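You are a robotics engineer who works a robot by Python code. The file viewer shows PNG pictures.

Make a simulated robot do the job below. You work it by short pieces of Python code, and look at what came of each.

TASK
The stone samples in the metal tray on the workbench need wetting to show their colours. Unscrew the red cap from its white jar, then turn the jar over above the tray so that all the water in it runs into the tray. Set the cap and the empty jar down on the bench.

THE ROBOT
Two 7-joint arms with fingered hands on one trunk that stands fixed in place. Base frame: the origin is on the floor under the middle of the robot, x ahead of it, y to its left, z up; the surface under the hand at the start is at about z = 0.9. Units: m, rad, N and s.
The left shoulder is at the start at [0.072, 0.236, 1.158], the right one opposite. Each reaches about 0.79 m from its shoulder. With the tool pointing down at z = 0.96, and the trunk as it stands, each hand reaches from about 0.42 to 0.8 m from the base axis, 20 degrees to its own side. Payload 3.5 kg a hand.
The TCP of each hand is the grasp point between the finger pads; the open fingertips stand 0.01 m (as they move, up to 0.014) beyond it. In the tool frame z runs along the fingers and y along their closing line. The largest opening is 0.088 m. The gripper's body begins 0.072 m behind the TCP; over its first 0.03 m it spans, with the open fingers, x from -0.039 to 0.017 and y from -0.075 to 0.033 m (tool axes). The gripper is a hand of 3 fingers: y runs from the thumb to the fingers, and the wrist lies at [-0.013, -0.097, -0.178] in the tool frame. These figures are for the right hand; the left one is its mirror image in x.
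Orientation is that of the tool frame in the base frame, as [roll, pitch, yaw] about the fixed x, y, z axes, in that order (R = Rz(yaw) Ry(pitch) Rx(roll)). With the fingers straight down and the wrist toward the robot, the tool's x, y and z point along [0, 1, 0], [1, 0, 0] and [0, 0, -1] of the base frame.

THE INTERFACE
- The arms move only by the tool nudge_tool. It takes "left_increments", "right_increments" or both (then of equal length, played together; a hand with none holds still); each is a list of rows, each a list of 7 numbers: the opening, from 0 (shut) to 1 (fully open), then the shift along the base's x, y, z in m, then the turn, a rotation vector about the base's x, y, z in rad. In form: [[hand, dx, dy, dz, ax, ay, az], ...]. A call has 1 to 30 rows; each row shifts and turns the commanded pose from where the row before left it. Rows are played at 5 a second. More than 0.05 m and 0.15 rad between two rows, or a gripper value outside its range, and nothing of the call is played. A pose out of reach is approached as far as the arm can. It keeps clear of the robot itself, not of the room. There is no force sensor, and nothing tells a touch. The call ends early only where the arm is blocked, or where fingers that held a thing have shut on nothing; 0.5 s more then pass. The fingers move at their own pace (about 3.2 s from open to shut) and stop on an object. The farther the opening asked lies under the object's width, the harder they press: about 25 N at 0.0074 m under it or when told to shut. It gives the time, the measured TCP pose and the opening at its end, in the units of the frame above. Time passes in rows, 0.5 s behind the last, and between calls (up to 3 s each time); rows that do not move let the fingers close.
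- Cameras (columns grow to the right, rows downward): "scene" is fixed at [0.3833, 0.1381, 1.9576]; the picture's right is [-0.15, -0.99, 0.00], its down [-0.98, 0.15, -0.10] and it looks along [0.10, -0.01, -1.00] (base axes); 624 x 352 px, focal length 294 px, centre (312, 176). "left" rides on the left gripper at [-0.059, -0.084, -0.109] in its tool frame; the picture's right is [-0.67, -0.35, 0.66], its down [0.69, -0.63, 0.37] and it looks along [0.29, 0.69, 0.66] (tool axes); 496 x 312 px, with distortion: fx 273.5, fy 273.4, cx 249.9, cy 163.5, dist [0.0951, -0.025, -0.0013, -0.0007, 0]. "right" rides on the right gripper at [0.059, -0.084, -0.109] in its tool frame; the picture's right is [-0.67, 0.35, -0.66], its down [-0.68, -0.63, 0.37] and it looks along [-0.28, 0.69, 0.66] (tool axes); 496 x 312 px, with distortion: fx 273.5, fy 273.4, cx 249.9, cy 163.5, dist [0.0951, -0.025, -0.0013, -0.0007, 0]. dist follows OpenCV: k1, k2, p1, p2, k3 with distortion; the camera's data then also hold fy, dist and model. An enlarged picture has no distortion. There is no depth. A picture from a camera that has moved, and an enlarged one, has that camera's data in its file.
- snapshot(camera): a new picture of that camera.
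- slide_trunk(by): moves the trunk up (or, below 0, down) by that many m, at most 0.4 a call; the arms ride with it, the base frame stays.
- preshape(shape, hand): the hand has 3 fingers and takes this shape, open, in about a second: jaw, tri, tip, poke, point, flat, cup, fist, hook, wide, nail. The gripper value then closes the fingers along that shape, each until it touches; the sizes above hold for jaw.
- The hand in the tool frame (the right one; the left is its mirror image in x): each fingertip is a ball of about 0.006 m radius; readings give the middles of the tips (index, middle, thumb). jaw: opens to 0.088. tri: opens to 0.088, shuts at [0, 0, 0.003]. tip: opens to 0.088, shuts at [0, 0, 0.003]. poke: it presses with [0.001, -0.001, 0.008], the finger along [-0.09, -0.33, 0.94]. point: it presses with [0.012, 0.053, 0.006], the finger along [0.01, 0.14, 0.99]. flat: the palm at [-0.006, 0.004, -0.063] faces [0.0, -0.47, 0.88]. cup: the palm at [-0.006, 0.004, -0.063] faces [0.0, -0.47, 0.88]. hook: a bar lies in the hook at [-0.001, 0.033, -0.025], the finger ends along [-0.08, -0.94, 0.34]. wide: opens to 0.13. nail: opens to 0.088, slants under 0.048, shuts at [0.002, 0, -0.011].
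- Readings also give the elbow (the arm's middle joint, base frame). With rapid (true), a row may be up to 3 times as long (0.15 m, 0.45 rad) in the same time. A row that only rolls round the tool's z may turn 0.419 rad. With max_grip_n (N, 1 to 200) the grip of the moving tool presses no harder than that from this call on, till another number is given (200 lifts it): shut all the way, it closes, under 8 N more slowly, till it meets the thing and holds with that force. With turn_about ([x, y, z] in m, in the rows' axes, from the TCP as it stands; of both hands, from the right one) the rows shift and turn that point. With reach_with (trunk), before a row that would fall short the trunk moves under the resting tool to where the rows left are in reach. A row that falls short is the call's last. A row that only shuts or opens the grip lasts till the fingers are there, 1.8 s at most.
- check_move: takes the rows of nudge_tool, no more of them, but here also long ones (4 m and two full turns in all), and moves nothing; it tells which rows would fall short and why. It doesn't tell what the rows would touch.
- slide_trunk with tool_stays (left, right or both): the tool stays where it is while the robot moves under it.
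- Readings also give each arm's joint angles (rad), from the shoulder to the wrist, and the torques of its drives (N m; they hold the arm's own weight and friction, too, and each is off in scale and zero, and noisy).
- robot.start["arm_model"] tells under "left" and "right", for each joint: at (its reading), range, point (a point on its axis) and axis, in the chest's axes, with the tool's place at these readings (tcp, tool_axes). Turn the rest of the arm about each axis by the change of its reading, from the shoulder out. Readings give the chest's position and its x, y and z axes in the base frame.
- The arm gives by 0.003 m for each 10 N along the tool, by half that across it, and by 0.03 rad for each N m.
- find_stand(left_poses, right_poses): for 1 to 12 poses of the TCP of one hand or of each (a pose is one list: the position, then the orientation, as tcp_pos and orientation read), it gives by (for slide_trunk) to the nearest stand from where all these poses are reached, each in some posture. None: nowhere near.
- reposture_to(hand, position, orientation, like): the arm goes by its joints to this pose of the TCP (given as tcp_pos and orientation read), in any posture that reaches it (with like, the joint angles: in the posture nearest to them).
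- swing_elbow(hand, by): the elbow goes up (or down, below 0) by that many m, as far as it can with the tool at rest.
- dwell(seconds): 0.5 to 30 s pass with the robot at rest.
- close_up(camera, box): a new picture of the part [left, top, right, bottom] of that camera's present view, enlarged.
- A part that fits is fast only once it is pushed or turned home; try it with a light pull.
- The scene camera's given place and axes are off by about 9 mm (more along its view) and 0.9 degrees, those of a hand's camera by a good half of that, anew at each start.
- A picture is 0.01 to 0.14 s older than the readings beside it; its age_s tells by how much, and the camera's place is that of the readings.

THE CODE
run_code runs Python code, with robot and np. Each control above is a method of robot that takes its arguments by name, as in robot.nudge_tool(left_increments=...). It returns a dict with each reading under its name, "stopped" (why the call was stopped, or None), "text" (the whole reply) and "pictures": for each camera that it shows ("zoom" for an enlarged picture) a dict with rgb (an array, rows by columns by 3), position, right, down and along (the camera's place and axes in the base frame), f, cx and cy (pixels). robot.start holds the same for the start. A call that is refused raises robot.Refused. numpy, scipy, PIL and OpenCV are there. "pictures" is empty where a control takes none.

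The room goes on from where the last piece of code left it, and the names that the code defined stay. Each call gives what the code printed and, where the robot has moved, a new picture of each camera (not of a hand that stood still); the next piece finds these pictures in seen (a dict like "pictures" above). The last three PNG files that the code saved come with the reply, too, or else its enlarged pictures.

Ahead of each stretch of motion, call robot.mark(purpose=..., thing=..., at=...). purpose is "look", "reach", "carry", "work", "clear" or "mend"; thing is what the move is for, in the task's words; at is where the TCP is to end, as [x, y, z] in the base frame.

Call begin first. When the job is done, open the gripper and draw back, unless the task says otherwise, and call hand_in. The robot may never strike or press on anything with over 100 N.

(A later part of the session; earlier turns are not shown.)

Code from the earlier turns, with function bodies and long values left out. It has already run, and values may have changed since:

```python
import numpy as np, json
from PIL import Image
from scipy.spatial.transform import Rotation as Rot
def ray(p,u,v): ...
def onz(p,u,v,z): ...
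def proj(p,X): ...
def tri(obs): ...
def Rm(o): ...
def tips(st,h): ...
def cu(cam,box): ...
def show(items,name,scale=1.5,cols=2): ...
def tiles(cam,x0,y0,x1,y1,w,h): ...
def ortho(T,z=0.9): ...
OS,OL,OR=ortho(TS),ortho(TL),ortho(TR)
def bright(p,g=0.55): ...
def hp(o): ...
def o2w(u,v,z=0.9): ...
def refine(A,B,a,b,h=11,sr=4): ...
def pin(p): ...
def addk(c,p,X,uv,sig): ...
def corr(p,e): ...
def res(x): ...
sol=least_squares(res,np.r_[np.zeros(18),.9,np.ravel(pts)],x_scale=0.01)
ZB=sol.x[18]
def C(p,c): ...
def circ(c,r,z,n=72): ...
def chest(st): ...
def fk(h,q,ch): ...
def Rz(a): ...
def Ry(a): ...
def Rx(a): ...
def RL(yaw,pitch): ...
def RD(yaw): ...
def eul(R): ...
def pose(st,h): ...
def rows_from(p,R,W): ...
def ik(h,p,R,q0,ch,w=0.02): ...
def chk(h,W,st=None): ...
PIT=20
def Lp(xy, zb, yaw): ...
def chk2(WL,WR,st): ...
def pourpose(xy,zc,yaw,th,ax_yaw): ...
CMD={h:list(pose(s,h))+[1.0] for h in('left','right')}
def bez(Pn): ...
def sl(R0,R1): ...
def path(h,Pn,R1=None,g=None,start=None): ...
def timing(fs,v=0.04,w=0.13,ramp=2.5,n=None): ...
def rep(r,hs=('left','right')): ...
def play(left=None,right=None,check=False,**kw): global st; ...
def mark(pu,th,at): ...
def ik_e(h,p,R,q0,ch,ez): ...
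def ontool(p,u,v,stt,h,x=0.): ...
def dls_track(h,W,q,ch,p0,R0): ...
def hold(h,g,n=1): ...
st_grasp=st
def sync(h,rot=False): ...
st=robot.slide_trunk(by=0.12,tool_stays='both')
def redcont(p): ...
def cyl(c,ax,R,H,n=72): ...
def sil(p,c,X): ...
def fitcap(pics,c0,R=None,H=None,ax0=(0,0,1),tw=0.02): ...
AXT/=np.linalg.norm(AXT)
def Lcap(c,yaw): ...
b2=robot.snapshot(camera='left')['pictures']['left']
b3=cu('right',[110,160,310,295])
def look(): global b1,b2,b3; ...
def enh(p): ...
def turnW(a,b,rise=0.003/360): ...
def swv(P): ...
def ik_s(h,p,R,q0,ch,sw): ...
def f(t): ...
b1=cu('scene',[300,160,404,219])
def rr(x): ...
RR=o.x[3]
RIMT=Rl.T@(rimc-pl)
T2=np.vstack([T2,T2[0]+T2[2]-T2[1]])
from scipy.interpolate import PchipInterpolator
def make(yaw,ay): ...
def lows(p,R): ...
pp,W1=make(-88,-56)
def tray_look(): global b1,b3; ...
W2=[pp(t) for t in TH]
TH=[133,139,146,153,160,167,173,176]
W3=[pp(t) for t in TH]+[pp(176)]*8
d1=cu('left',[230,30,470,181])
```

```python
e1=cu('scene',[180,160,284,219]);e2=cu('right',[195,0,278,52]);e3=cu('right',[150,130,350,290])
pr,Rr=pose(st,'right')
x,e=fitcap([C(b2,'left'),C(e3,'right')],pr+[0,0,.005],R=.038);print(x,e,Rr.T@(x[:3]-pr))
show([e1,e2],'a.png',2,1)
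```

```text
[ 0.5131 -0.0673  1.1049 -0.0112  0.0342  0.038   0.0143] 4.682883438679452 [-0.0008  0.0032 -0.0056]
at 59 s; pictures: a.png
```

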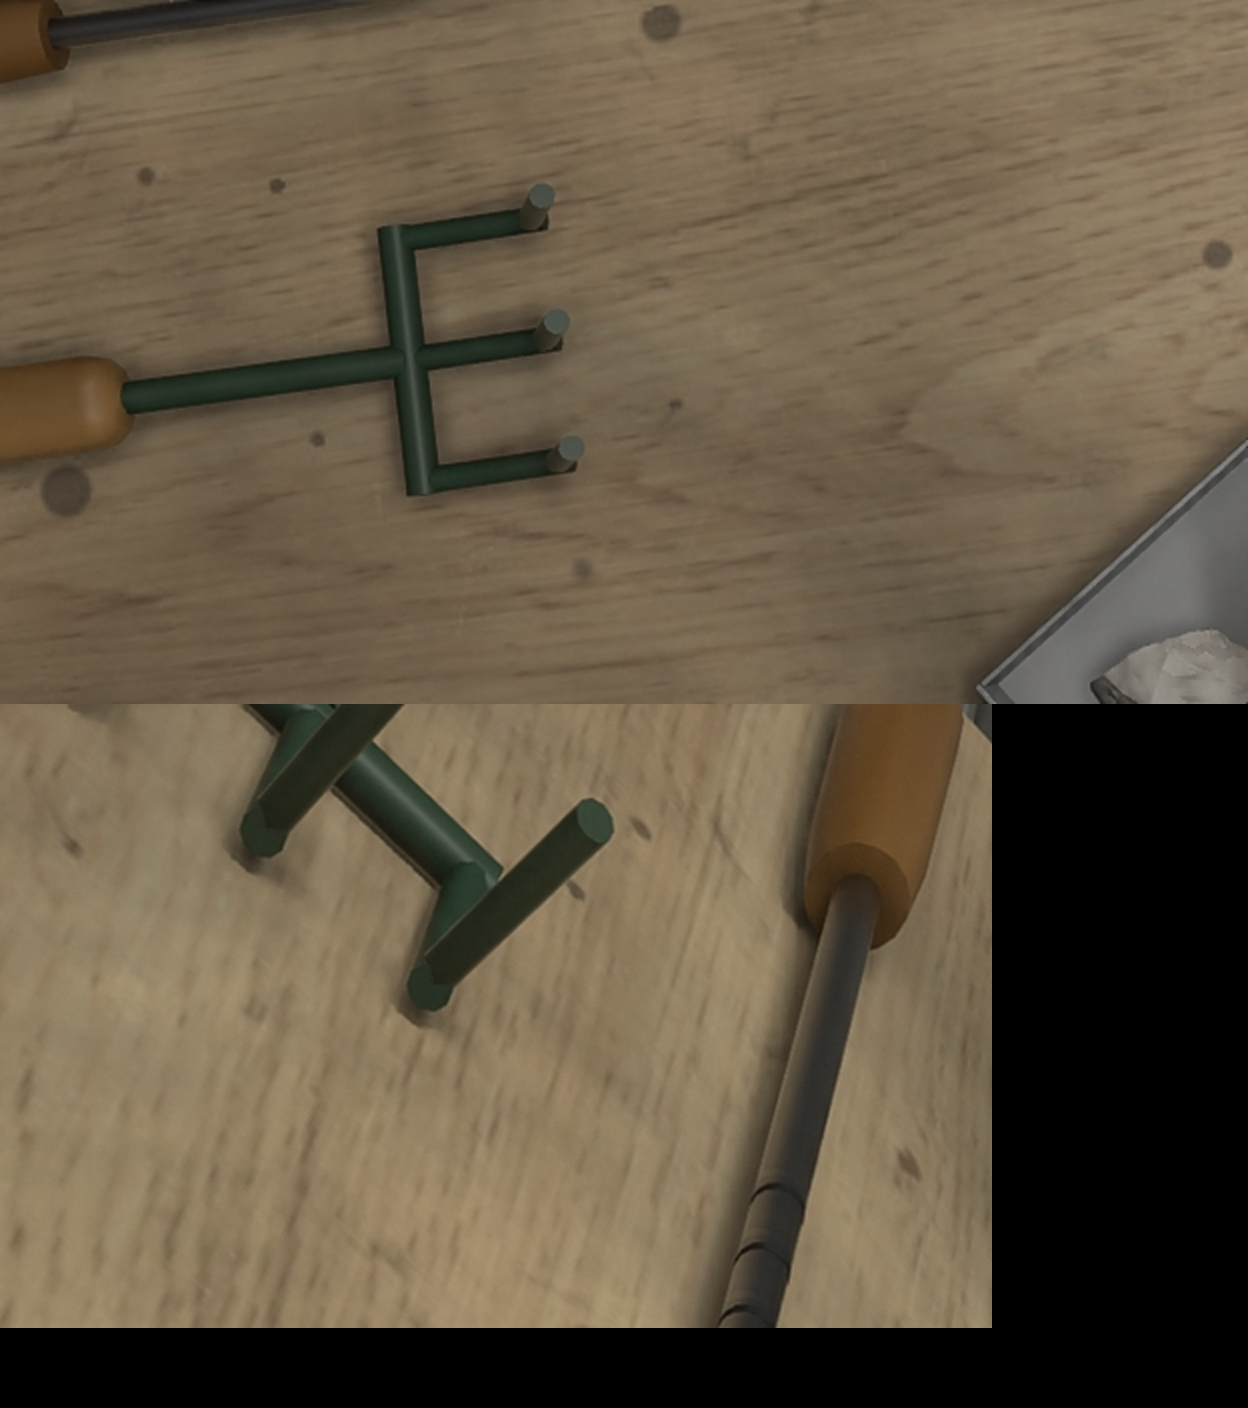

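```python
tine,e=tri([(C(e1,'scene'),541/2,196/2),(C(e2,'right'),594/2,(820-704)/2)]);print(tine,e)
TINES=np.array([onz(C(e1,'scene'),u/2,v/2,tine[2]) for u,v in((541,196),(556,322),(571,448))]);print(TINES)
JS=np.array([0.537,0.208]);LY=-77;CS=np.array([0.555,-0.018]);RY=0
zg=st_grasp['left_tcp_pos'][2]
lend,lRend=Lcap([*JS,0],LY);lend[2]=zg;print(lend)
def fL(t):
    th=176*(1-min(1,t/.9));u=np.clip((t-.45)/.55,0,1);u=u*u*(3-2*u)
    _,p,_=pp(th);p0_=pp(0)[1];R=Rot.from_rotvec(Rz(-56)[:,0]*np.radians(th)).as_matrix()@RL(-88+(LY+88)*u,PIT)
    d=lend+[0,0,.035]-p0_;w=np.clip((t-.78)/.22,0,1)**1.5
    return (0.,p+d*[u,u,w]+[0,0,.012*np.sin(np.pi*t)],R)
sync('right')
fR=path('right',[[0.55,-0.025,1.05],np.r_[CS,0.94]],RD(RY))
T=timing([fL,fR],v=.03,w=.14,ramp=2.5);WL=[fL(t) for t in T];WR=[fR(t) for t in T]
EDGE=np.vstack([np.linspace(T2[i],T2[(i+1)%4],60) for i in range(4)])
def clear(p,R):
    c=p+R@RIMT;ax=R@AXT;jar=cyl(c-ax*.022,ax,.0415,.088);wr=p+R@[.013,-.097,-.178]
    return np.round([np.linalg.norm(jar[:,None]-EDGE,axis=2).min(),np.linalg.norm(EDGE-wr,axis=1).min()-.06,np.linalg.norm(TINES-wr,axis=1).min()-.06,lows(p,R)['cam']],3)
WLx=WL+[(0,lend,lRend)]
for (g,p,R),(q,P,e) in list(zip(WLx,dls_track('left',WLx,st['left_joint angles'],chest(st),0,0))): print(np.round(p,3),clear(p,R),np.round(P[3],3),np.round(q[4:],2))
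play(left=WLx,right=WR+[(0,np.r_[CS,.908],RD(RY))],check=True)
q,P,e=dls_track('right',WR+[(0,np.r_[CS,.908],RD(RY))],st['right_joint angles'],chest(st),0,0)[-1];print(q,P[3],P[5])
```

```text
[0.5212 0.4038 0.9544] [0.0001, 0.0001]
[[0.5213 0.4038 0.9544]
 [0.4852 0.4037 0.9544]
 [0.4493 0.4035 0.9544]]
[0.5379 0.2034 0.9361]
[0.366 0.128 1.089] [0.128 0.067 0.192 0.964] [-0.033  0.349  1.013] [-1.26  0.92 -0.37]
[0.371 0.132 1.09 ] [0.126 0.069 0.191 0.964] [-0.031  0.349  1.012] [-1.24  0.89 -0.28]
[0.38  0.138 1.09 ] [0.122 0.072 0.188 0.963] [-0.028  0.35   1.012] [-1.22  0.84 -0.12]
[0.389 0.144 1.089] [0.117 0.074 0.184 0.963] [-0.023  0.353  1.013] [-1.2   0.79  0.03]
[0.398 0.15  1.086] [0.112 0.075 0.179 0.963] [-0.019  0.356  1.014] [-1.18  0.74  0.18]
[0.407 0.156 1.08 ] [0.107 0.075 0.174 0.963] [-0.014  0.36   1.015] [-1.16  0.69  0.33]
[0.415 0.161 1.074] [0.101 0.074 0.167 0.962] [-0.009  0.365  1.016] [-1.14  0.65  0.47]
[0.423 0.167 1.066] [0.096 0.072 0.161 0.962] [-0.003  0.371  1.019] [-1.12  0.6   0.61]
[0.43  0.171 1.057] [0.091 0.07  0.154 0.963] [0.003 0.378 1.022] [-1.09  0.55  0.76]
[0.436 0.176 1.048] [0.087 0.068 0.147 0.964] [0.008 0.386 1.026] [-1.06  0.5   0.9 ]
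[0.442 0.179 1.038] [0.083 0.065 0.14  0.965] [0.015 0.394 1.03 ] [-1.03  0.45  1.03]
[0.446 0.182 1.028] [0.075 0.062 0.133 0.967] [0.021 0.403 1.036] [-0.99  0.41  1.17]
[0.45  0.185 1.021] [0.064 0.061 0.127 0.973] [0.029 0.414 1.043] [-0.95  0.35  1.31]
[0.456 0.188 1.019] [0.059 0.064 0.121 0.984] [0.04  0.426 1.054] [-0.9   0.3   1.46]
[0.464 0.191 1.02 ] [0.058 0.068 0.115 0.997] [0.053 0.438 1.065] [-0.84  0.25  1.6 ]
[0.473 0.194 1.02 ] [0.058 0.07  0.107 1.009] [0.066 0.447 1.076] [-0.77  0.22  1.73]
[0.482 0.197 1.02 ] [0.058 0.071 0.099 1.019] [0.079 0.454 1.085] [-0.7   0.19  1.85]
[0.492 0.199 1.02 ] [0.06  0.073 0.092 1.031] [0.093 0.459 1.096] [-0.63  0.17  1.96]
[0.501 0.201 1.021] [0.061 0.075 0.086 1.041] [0.106 0.464 1.106] [-0.55  0.15  2.08]
[0.51  0.202 1.019] [0.062 0.077 0.08  1.05 ] [0.118 0.467 1.116] [-0.48  0.14  2.18]
[0.517 0.203 1.016] [0.061 0.077 0.074 1.056] [0.129 0.469 1.125] [-0.41  0.13  2.28]
[0.523 0.203 1.01 ] [0.058 0.076 0.068 1.059] [0.14  0.469 1.133] [-0.34  0.13  2.37]
[0.526 0.202 1.002] [0.052 0.073 0.062 1.059] [0.15  0.469 1.14 ] [-0.27  0.13  2.47]
[0.53  0.201 0.991] [0.046 0.067 0.053 1.053] [0.158 0.466 1.143] [-0.22  0.15  2.53]
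[0.537 0.203 0.976] [0.046 0.056 0.04  1.039] [0.161 0.457 1.132] [-0.24  0.18  2.5 ]
[0.538 0.203 0.971] [0.046 0.052 0.036 1.034] [0.161 0.454 1.128] [-0.25  0.2   2.49]
[0.538 0.203 0.936] [0.053 0.024 0.017 0.999] [0.159 0.436 1.105] [-0.29  0.28  2.4 ]
CHECK [27, 27] every row is in reach
left fingertips at the last pose, as now bent (base frame): [[0.577, 0.208, 0.94], [0.576, 0.213, 0.927], [0.495, 0.193, 0.935]]
right fingertips at the last pose, as now bent (base frame): [[0.595, -0.012, 0.906], [0.595, -0.027, 0.905], [0.513, -0.017, 0.906]]
[ 1.3536  0.3513 -1.7288  1.1924  1.056  -1.064   1.8662] [ 0.3281 -0.2437  1.2282] [ 0.4581 -0.0307  1.0859]
at 59 s; pictures: scene
```

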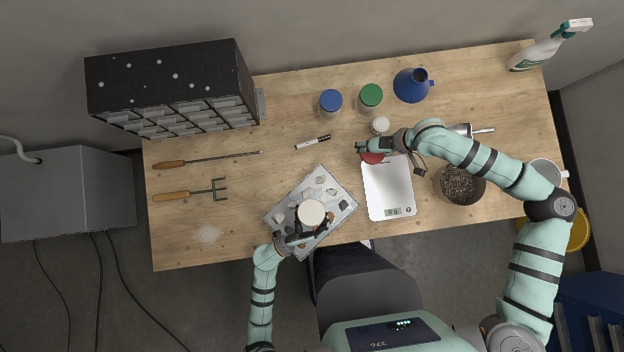

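```python
LY=-76;lend,lRend=Lcap([*JS,0],LY);lend[2]=zg
T=timing([fL,fR],v=.03,w=.14,ramp=2.5);WL=[fL(t) for t in T];WR=[fR(t) for t in T]
mark('carry','empty jar and red cap, to the bench',lend)
play(left=WL,right=WR)
b1=cu('scene',[200,115,410,234]);b3=robot.snapshot(camera='right')['pictures']['right'];b2=robot.snapshot(camera='left')['pictures']['left']
pl,Rl=pose(st,'left');pr,Rr=pose(st,'right')
X=np.vstack([circ(pl+Rl@RIMT,.0415,ZB),circ(pr,.039,ZB)])
show([(C(b1,'scene'),X)],'b.png',2)
jz=cu('scene',[235,135,339,194]);show([bright(jz,.8)],'c.png',2)
MK=sol.x[19:].reshape(-1,3)[:11]
show([(C(b3,'right'),np.vstack([X,MK])),(C(b2,'left'),MK)],'a.png',2,1)
```

```text
t 65.1 stopped None chest [-0.0203, 0.0014, 1.289]
left [0.5383 0.2053 0.9709] err [ 0.0004  0.0019 -0.0002] [0.003 0.    0.004] w 0.0713 elbow [0.1571, 0.4581, 1.1315] 
  q [0.487, 0.942, -0.852, 1.482, -0.127, 0.143, 2.409] tau [11.6, 8.76, 4.2, 2.41, 0.12, 0.2, -0.02] 
  tips [[-0.0047, 0.0383, 0.0045], [0.0095, 0.0393, 0.0042], [0.0001, -0.0449, 0.0019]]
right [ 0.5566 -0.0175  0.9398] err [ 0.0016  0.0005 -0.0002] [-0.001  0.001 -0.002] w 0.0692 elbow [0.3365, -0.2542, 1.2547] 
  q [1.431, 0.412, -1.726, 1.307, 1.124, -1.126, 1.902] tau [15.65, 4.6, 5.6, -1.82, -0.51, -0.12, -0.07] 
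  tips [[0.0052, 0.0396, 0.0023], [-0.0102, 0.0403, 0.0029], [-0.0005, -0.0409, 0.0023]]
at 65 s; pictures: scene, right, left, b.png, c.png, a.png
```

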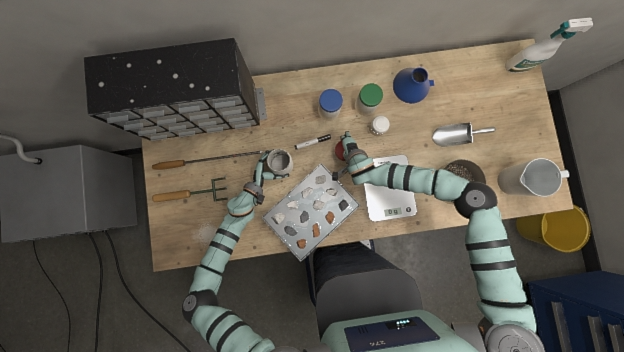

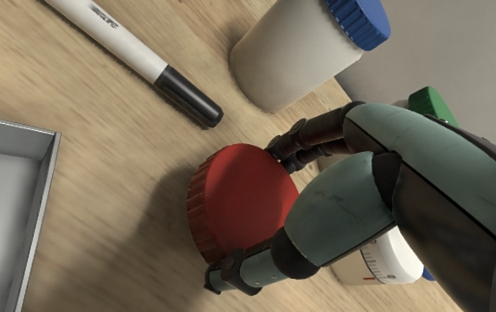

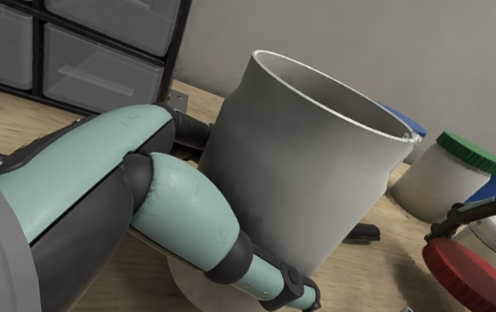

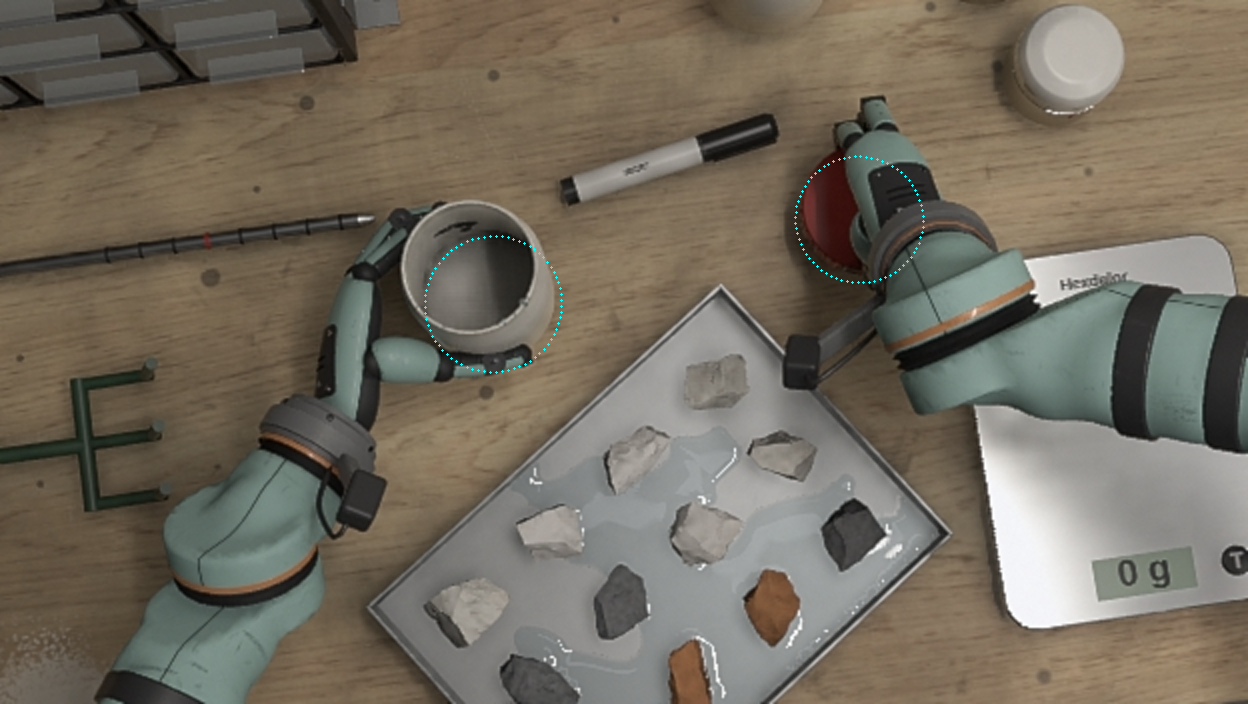

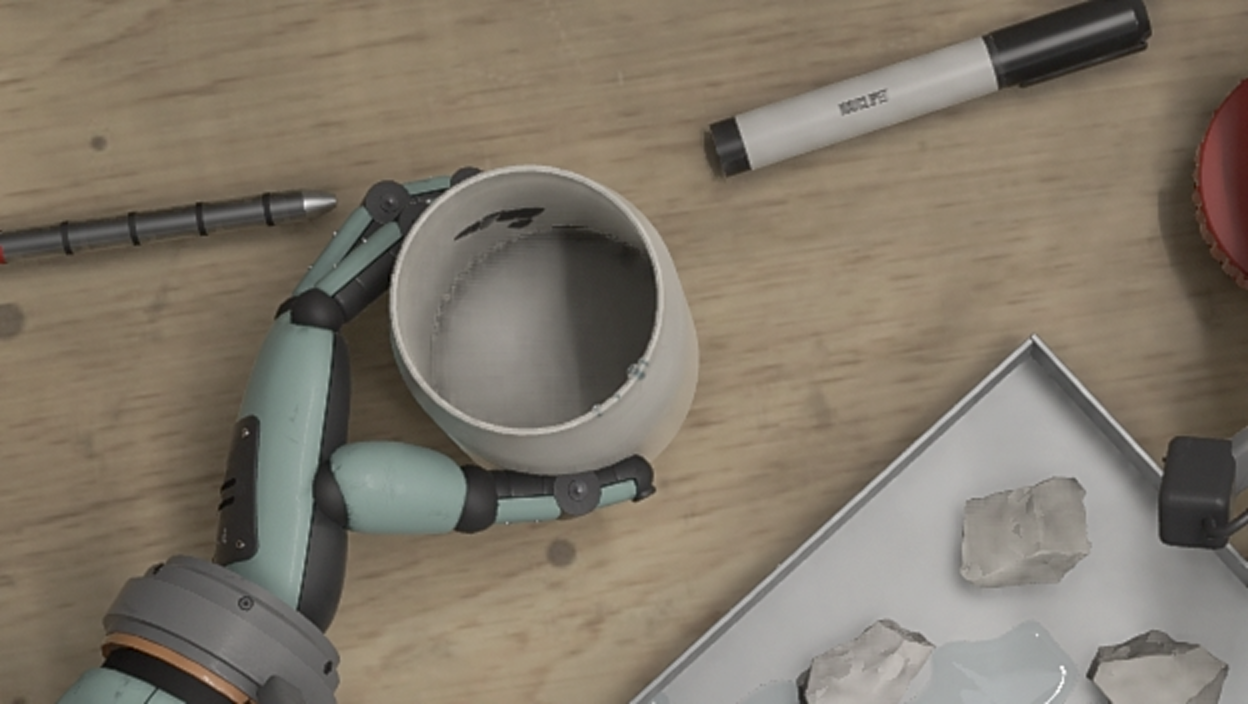

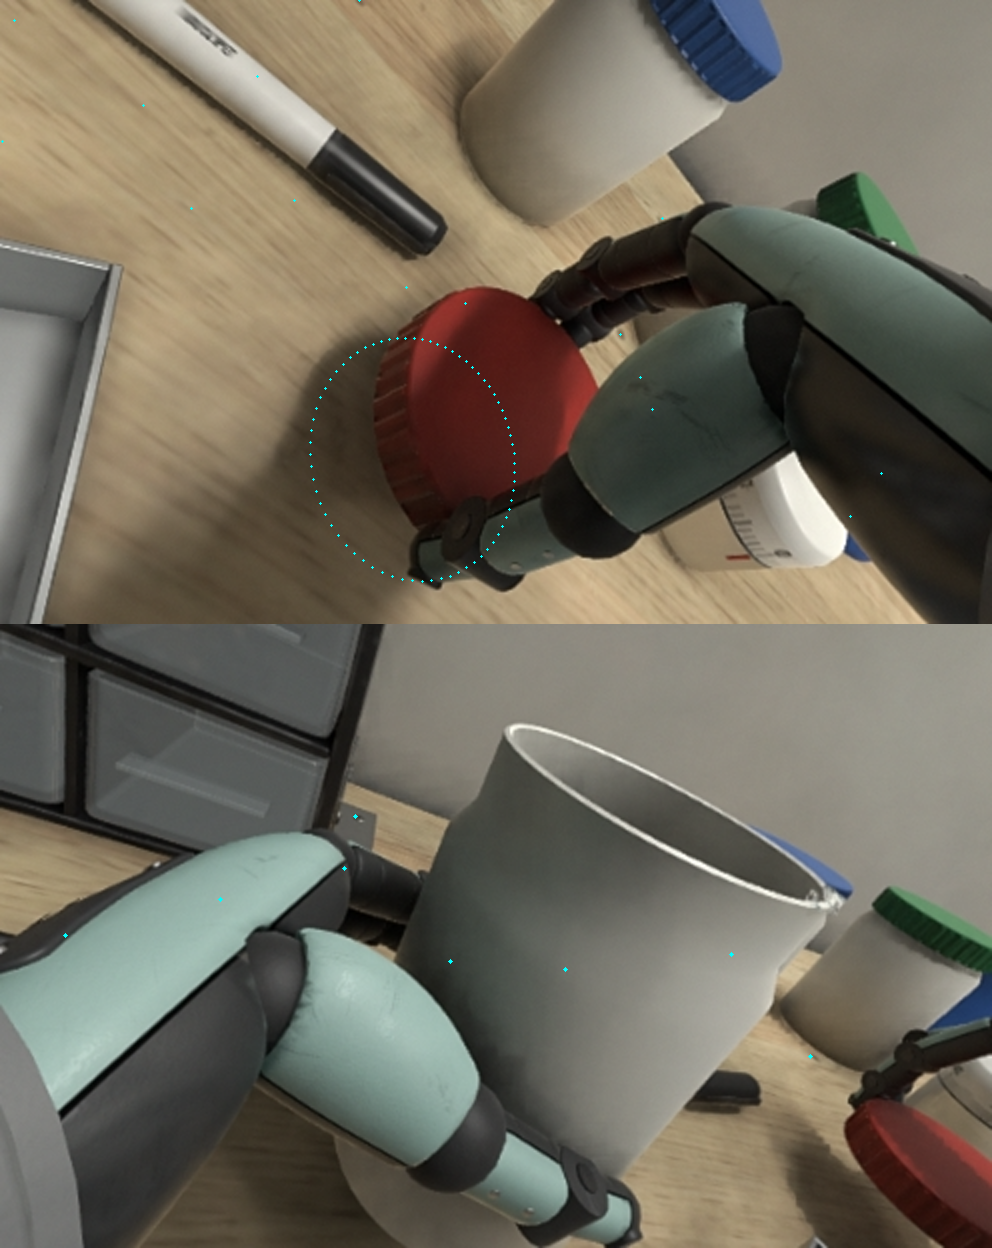

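```python
sync('left');sync('right')
le=np.array([0.5355,0.2025,zg]);re_=np.array([0.556,-0.018,0.9085])
fl_=path('left',[le]);fr_=path('right',[re_]);T=[.2,.5,.75,.9,.97,1]
mark('carry','empty jar and red cap, down onto the bench',le)
play(left=[fl_(t) for t in T],right=[fr_(t) for t in T]);look()
d2=cu('right',[150,180,300,312]);d3=cu('left',[150,230,290,312]);show([bright(d2,.7),bright(d3,.7)],'b.png',1.5)
```

```text
t 66.6 stopped None chest [-0.0204, 0.0014, 1.2897]
left [0.535  0.2028 0.9387] err [-0.0005  0.0003  0.0026] [ 0.003 -0.001  0.004] w 0.0713 elbow [0.1521, 0.4414, 1.1055] 
  q [0.435, 0.841, -0.796, 1.374, -0.258, 0.218, 2.4] tau [9.91, 7.12, 3.43, 1.76, 0.01, 0.13, -0.09] 
  tips [[-0.0047, 0.0383, 0.0045], [0.0095, 0.0393, 0.0042], [0.0001, -0.0449, 0.0019]]
right [ 0.5553 -0.0177  0.9095] err [-0.0007  0.0003  0.001 ] [-0.001  0.001 -0.002] w 0.0686 elbow [0.3285, -0.2432, 1.2336] 
  q [1.37, 0.363, -1.738, 1.227, 1.059, -1.08, 1.895] tau [14.54, 3.02, 4.76, -1.62, -0.37, -0.15, -0.02] 
  tips [[0.0052, 0.0396, 0.0023], [-0.0102, 0.0403, 0.0029], [0.0009, -0.0422, 0.0019]]
at 67 s; pictures: scene, right, left, a.png, b.png
```

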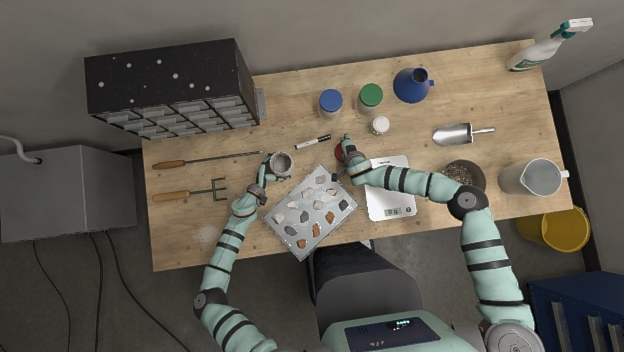

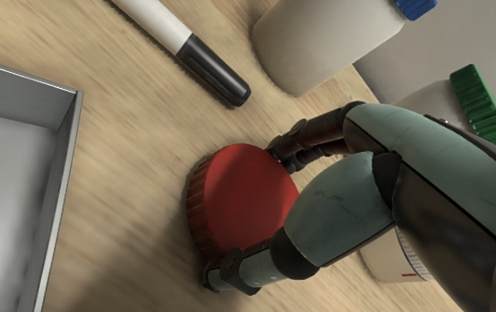

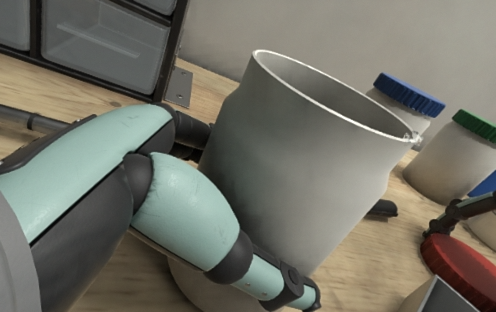

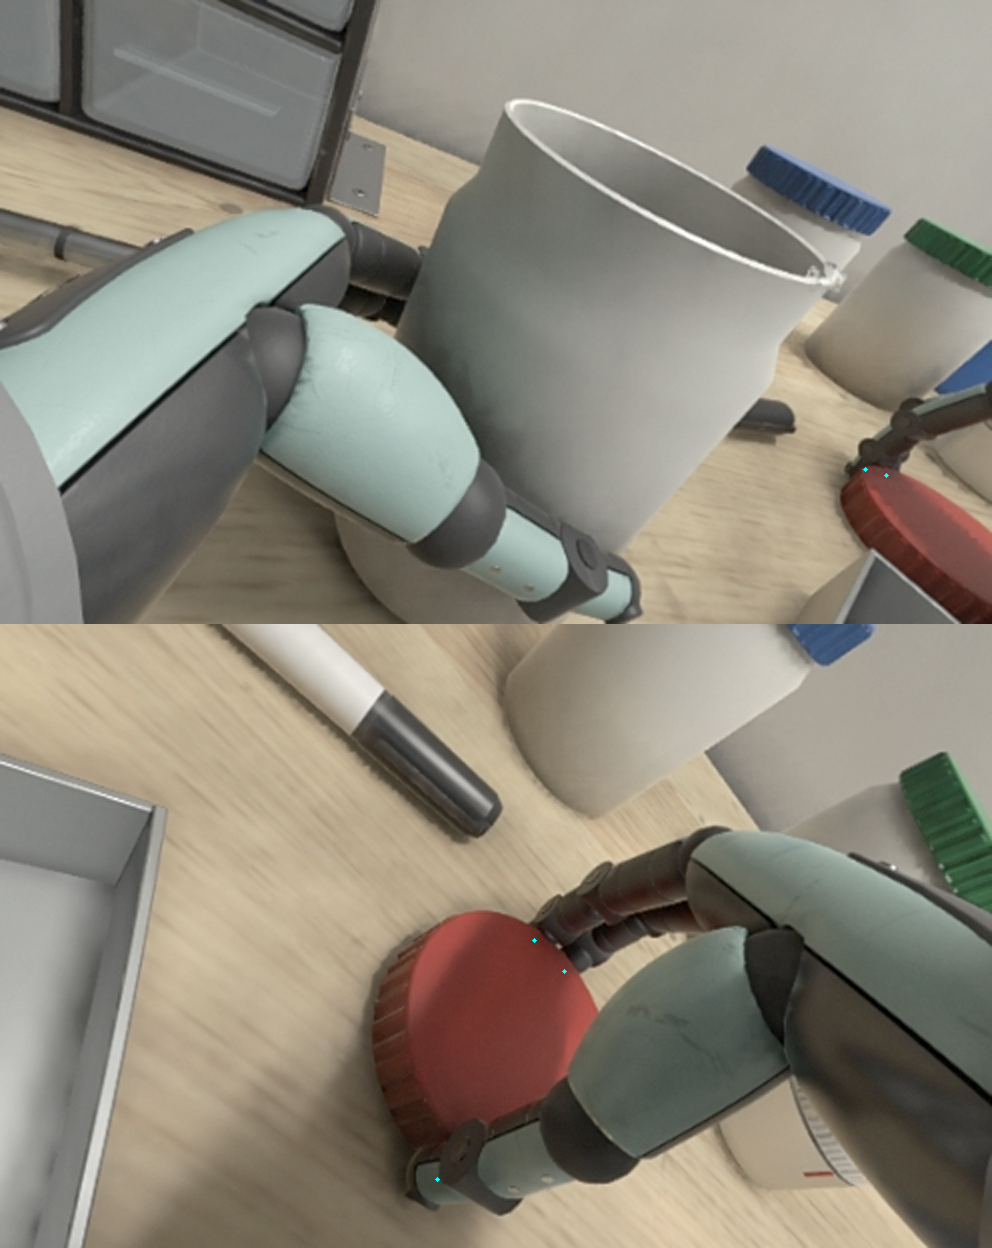

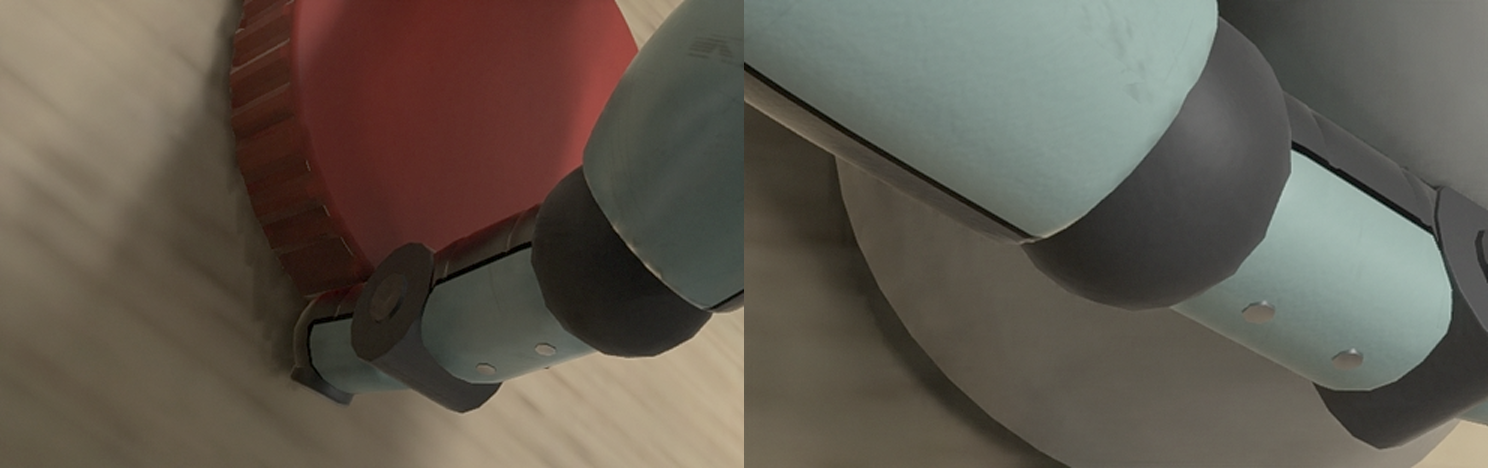

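```python
pl=CMD['left'][0];pr=CMD['right'][0];bk=Rz(112)[:,0]
lgoal=pl+bk*.10+[0,0,.13];rgoal=pr+[-.03,-.03,.15]
mark('clear','empty jar and red cap',lgoal)
play(left=hold('left',0.87,1),right=hold('right',1.0,1))
assert st['left_width']>0.10 and st['right_width']>0.084
fl_=path('left',[pl+bk*.035+[0,0,.055],lgoal]);fr_=path('right',[pr+[0,0,.08],rgoal])
T=timing([fl_,fr_],v=.03,ramp=2.5)
play(left=[fl_(t) for t in T],right=[fr_(t) for t in T])
TS2=tiles('scene',140,50,560,270,125,70);O2=ortho(TS2);Image.fromarray(O2).save('a.png')
Image.fromarray((OS*.5+O2*.5).astype(np.uint8)).save('b.png')
jz=cu('scene',[255,125,375,193]);show([bright(jz,.8)],'c.png',2)
```

```text
t 68.3 stopped None chest [-0.0201, 0.0015, 1.2896]
left [0.5358 0.2027 0.9365] err [0.0003 0.0002 0.0004] [0.003 0.    0.004] w 0.1123 elbow [0.1521, 0.4414, 1.1055] 
  q [0.436, 0.841, -0.799, 1.374, -0.258, 0.216, 2.402] tau [11.26, 8.14, 3.88, 2.44, 0.11, 0.23, -0.06] 
  tips [[-0.0055, 0.0622, -0.0065], [0.0093, 0.0635, -0.004], [0.0004, -0.0634, -0.0057]]
right [ 0.5548 -0.0177  0.9098] err [-0.0012  0.0003  0.0013] [-0.001  0.001 -0.002] w 0.0813 elbow [0.3285, -0.2432, 1.2336] 
  q [1.368, 0.363, -1.738, 1.225, 1.059, -1.077, 1.892] tau [15.73, 4.02, 5.17, -1.66, -0.44, -0.21, -0.07] 
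  tips [[0.0051, 0.0487, 0.0022], [-0.0086, 0.052, 0.0033], [0.0, -0.0502, 0.0017]]
Traceback (most recent call last):
  File "code45", line 6, in <module>
    assert st['left_width']>0.10 and st['right_width']>0.084
           ^^^^^^^^^^^^^^^^^^^^^^^^^^^^^^^^^^^^^^^^^^^^^^^^^
AssertionError
at 68 s; pictures: scene, right, left
```

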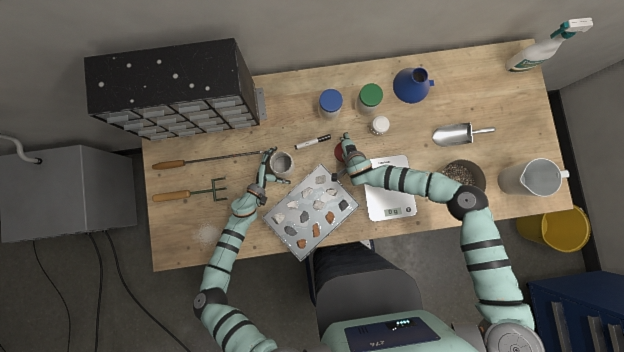

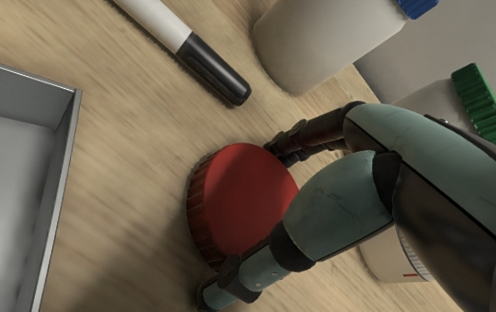

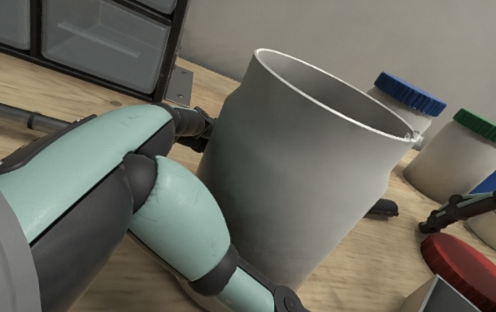

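```python
mark('clear','empty jar and red cap',lgoal)
fl_=path('left',[pl+bk*.035+[0,0,.055],lgoal]);fr_=path('right',[pr+[0,0,.08],rgoal])
T=timing([fl_,fr_],v=.03,ramp=2.5)
play(left=[fl_(t) for t in T],right=[fr_(t) for t in T])
TS2=tiles('scene',140,50,560,270,125,70);O2=ortho(TS2);Image.fromarray(O2).save('a.png')
Image.fromarray((OS*.5+O2*.5).astype(np.uint8)).save('b.png')
jz=cu('scene',[255,125,375,193]);show([bright(jz,.8)],'c.png',2)
```

```text
t 70.7 stopped None chest [-0.0197, 0.0002, 1.2895]
left [0.499  0.2962 1.066 ] err [ 0.001   0.001  -0.0001] [0.003 0.    0.004] w 0.1123 elbow [0.1046, 0.5222, 1.2235] 
  q [0.38, 1.342, -0.728, 1.73, -0.091, 0.246, 2.553] tau [10.17, 10.69, 4.39, 1.29, 0.21, 0.12, -0.03] 
  tips [[-0.0055, 0.0622, -0.0065], [0.0093, 0.0635, -0.004], [0.0004, -0.0634, -0.0057]]
right [ 0.5252 -0.0479  1.0597] err [-0.0008  0.0001  0.0012] [-0.001  0.001 -0.002] w 0.0811 elbow [0.3292, -0.3134, 1.3417] 
  q [1.627, 0.684, -1.662, 1.703, 1.335, -1.321, 1.97] tau [15.53, 4.31, 6.23, -2.41, -0.44, -0.33, -0.05] 
  tips [[0.0051, 0.0487, 0.0022], [-0.0091, 0.0499, 0.0028], [0.0, -0.0502, 0.0017]]
at 73 s; pictures: scene, right, left, a.png, b.png, c.png
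```

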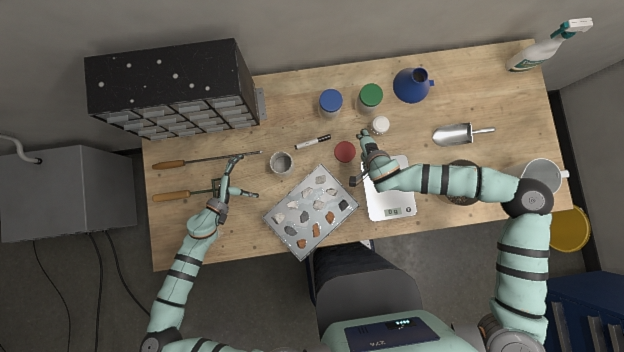

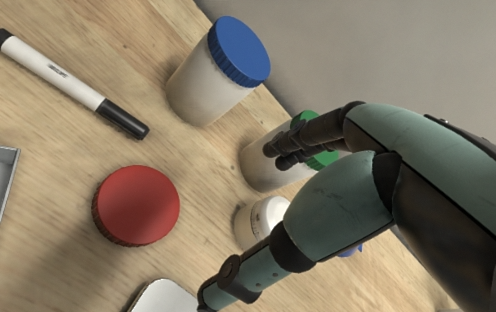

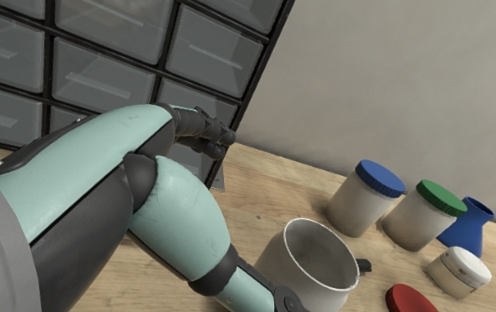

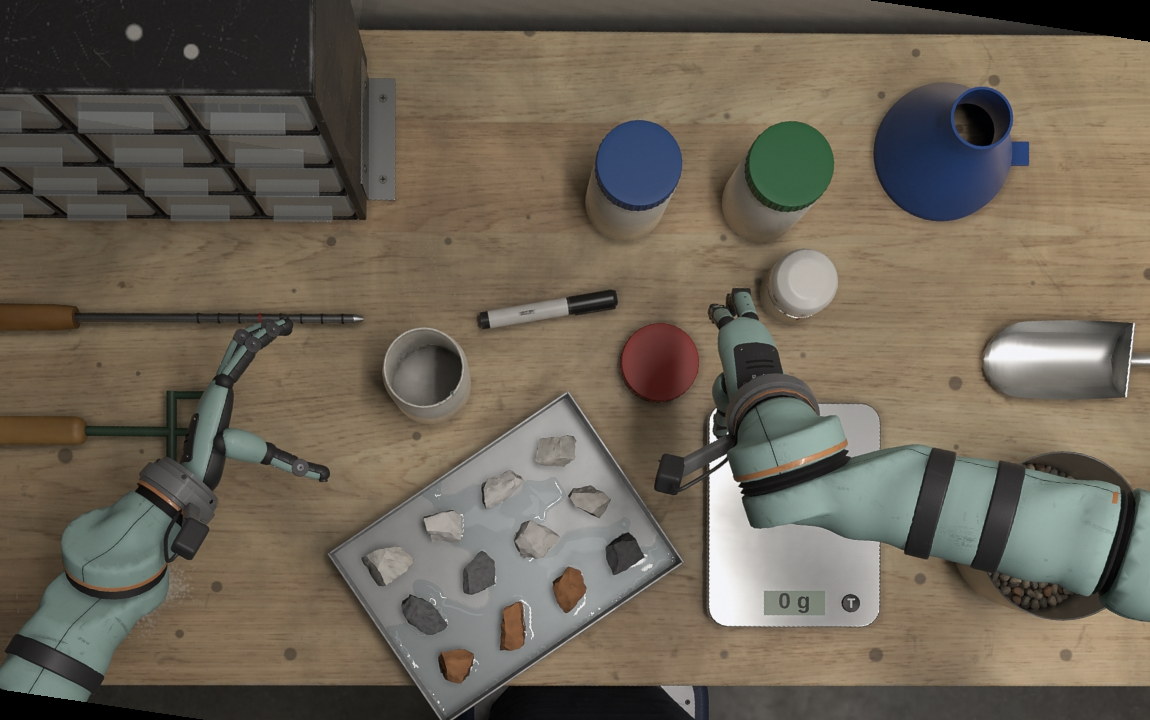

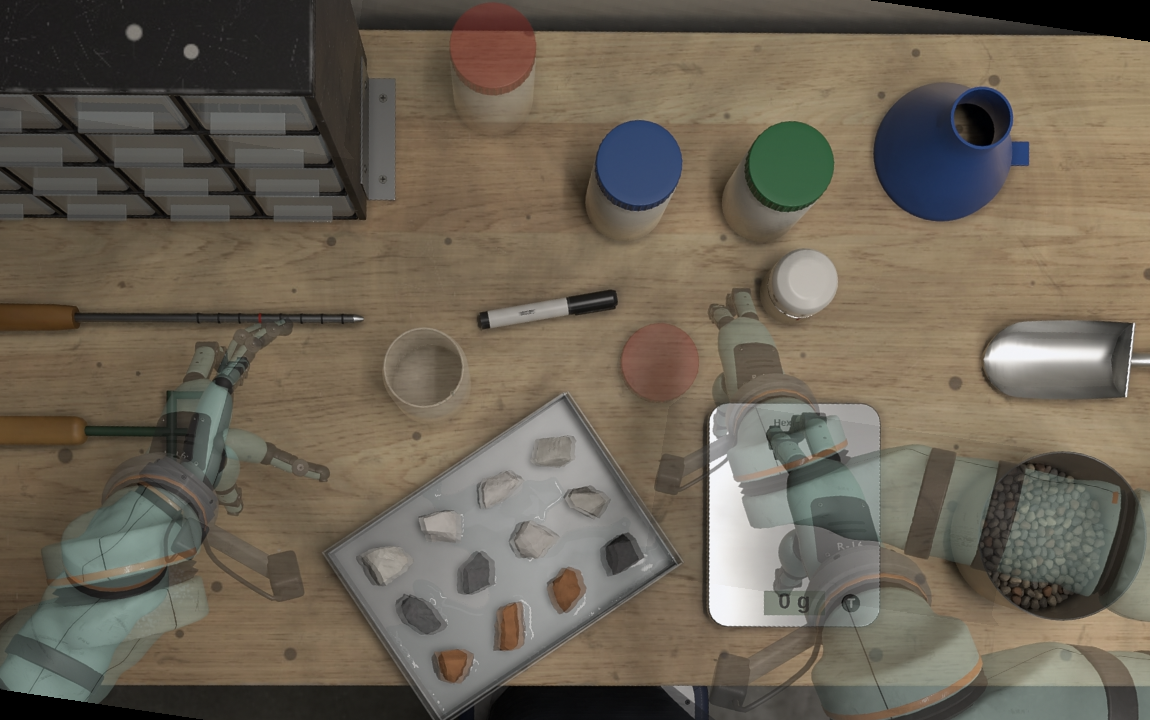

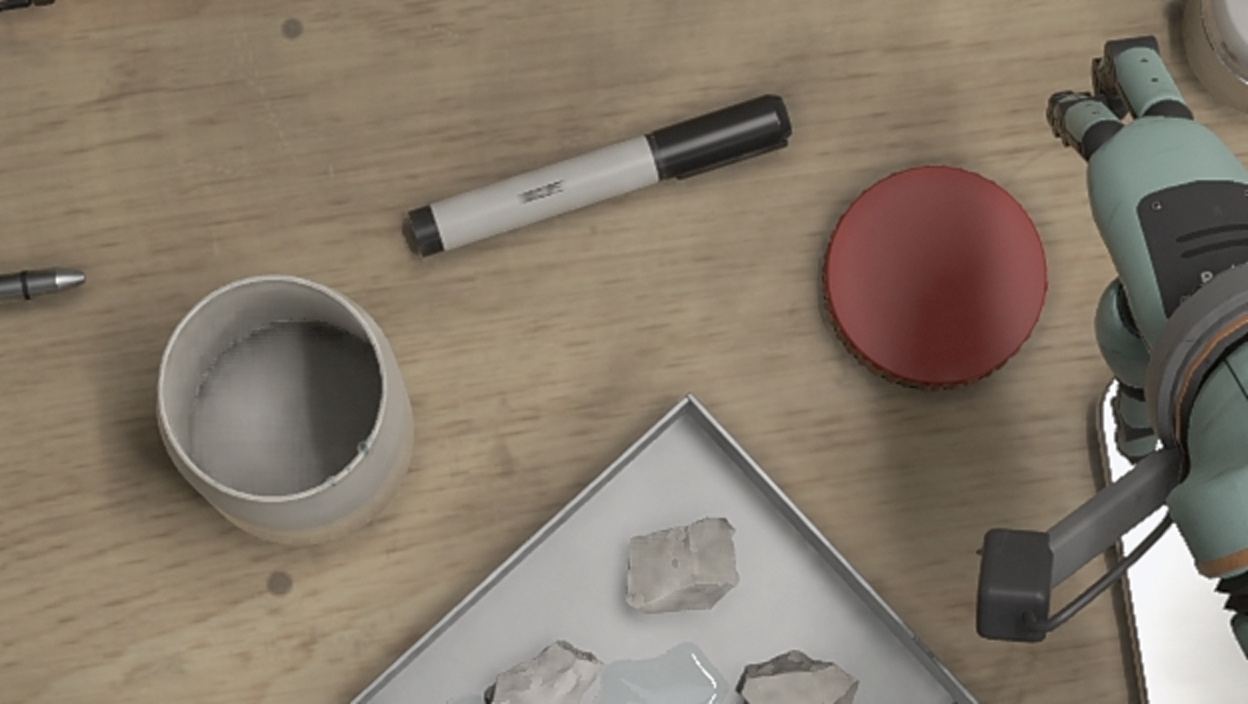

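Request:
hand_in()

```text
Handed in.
```

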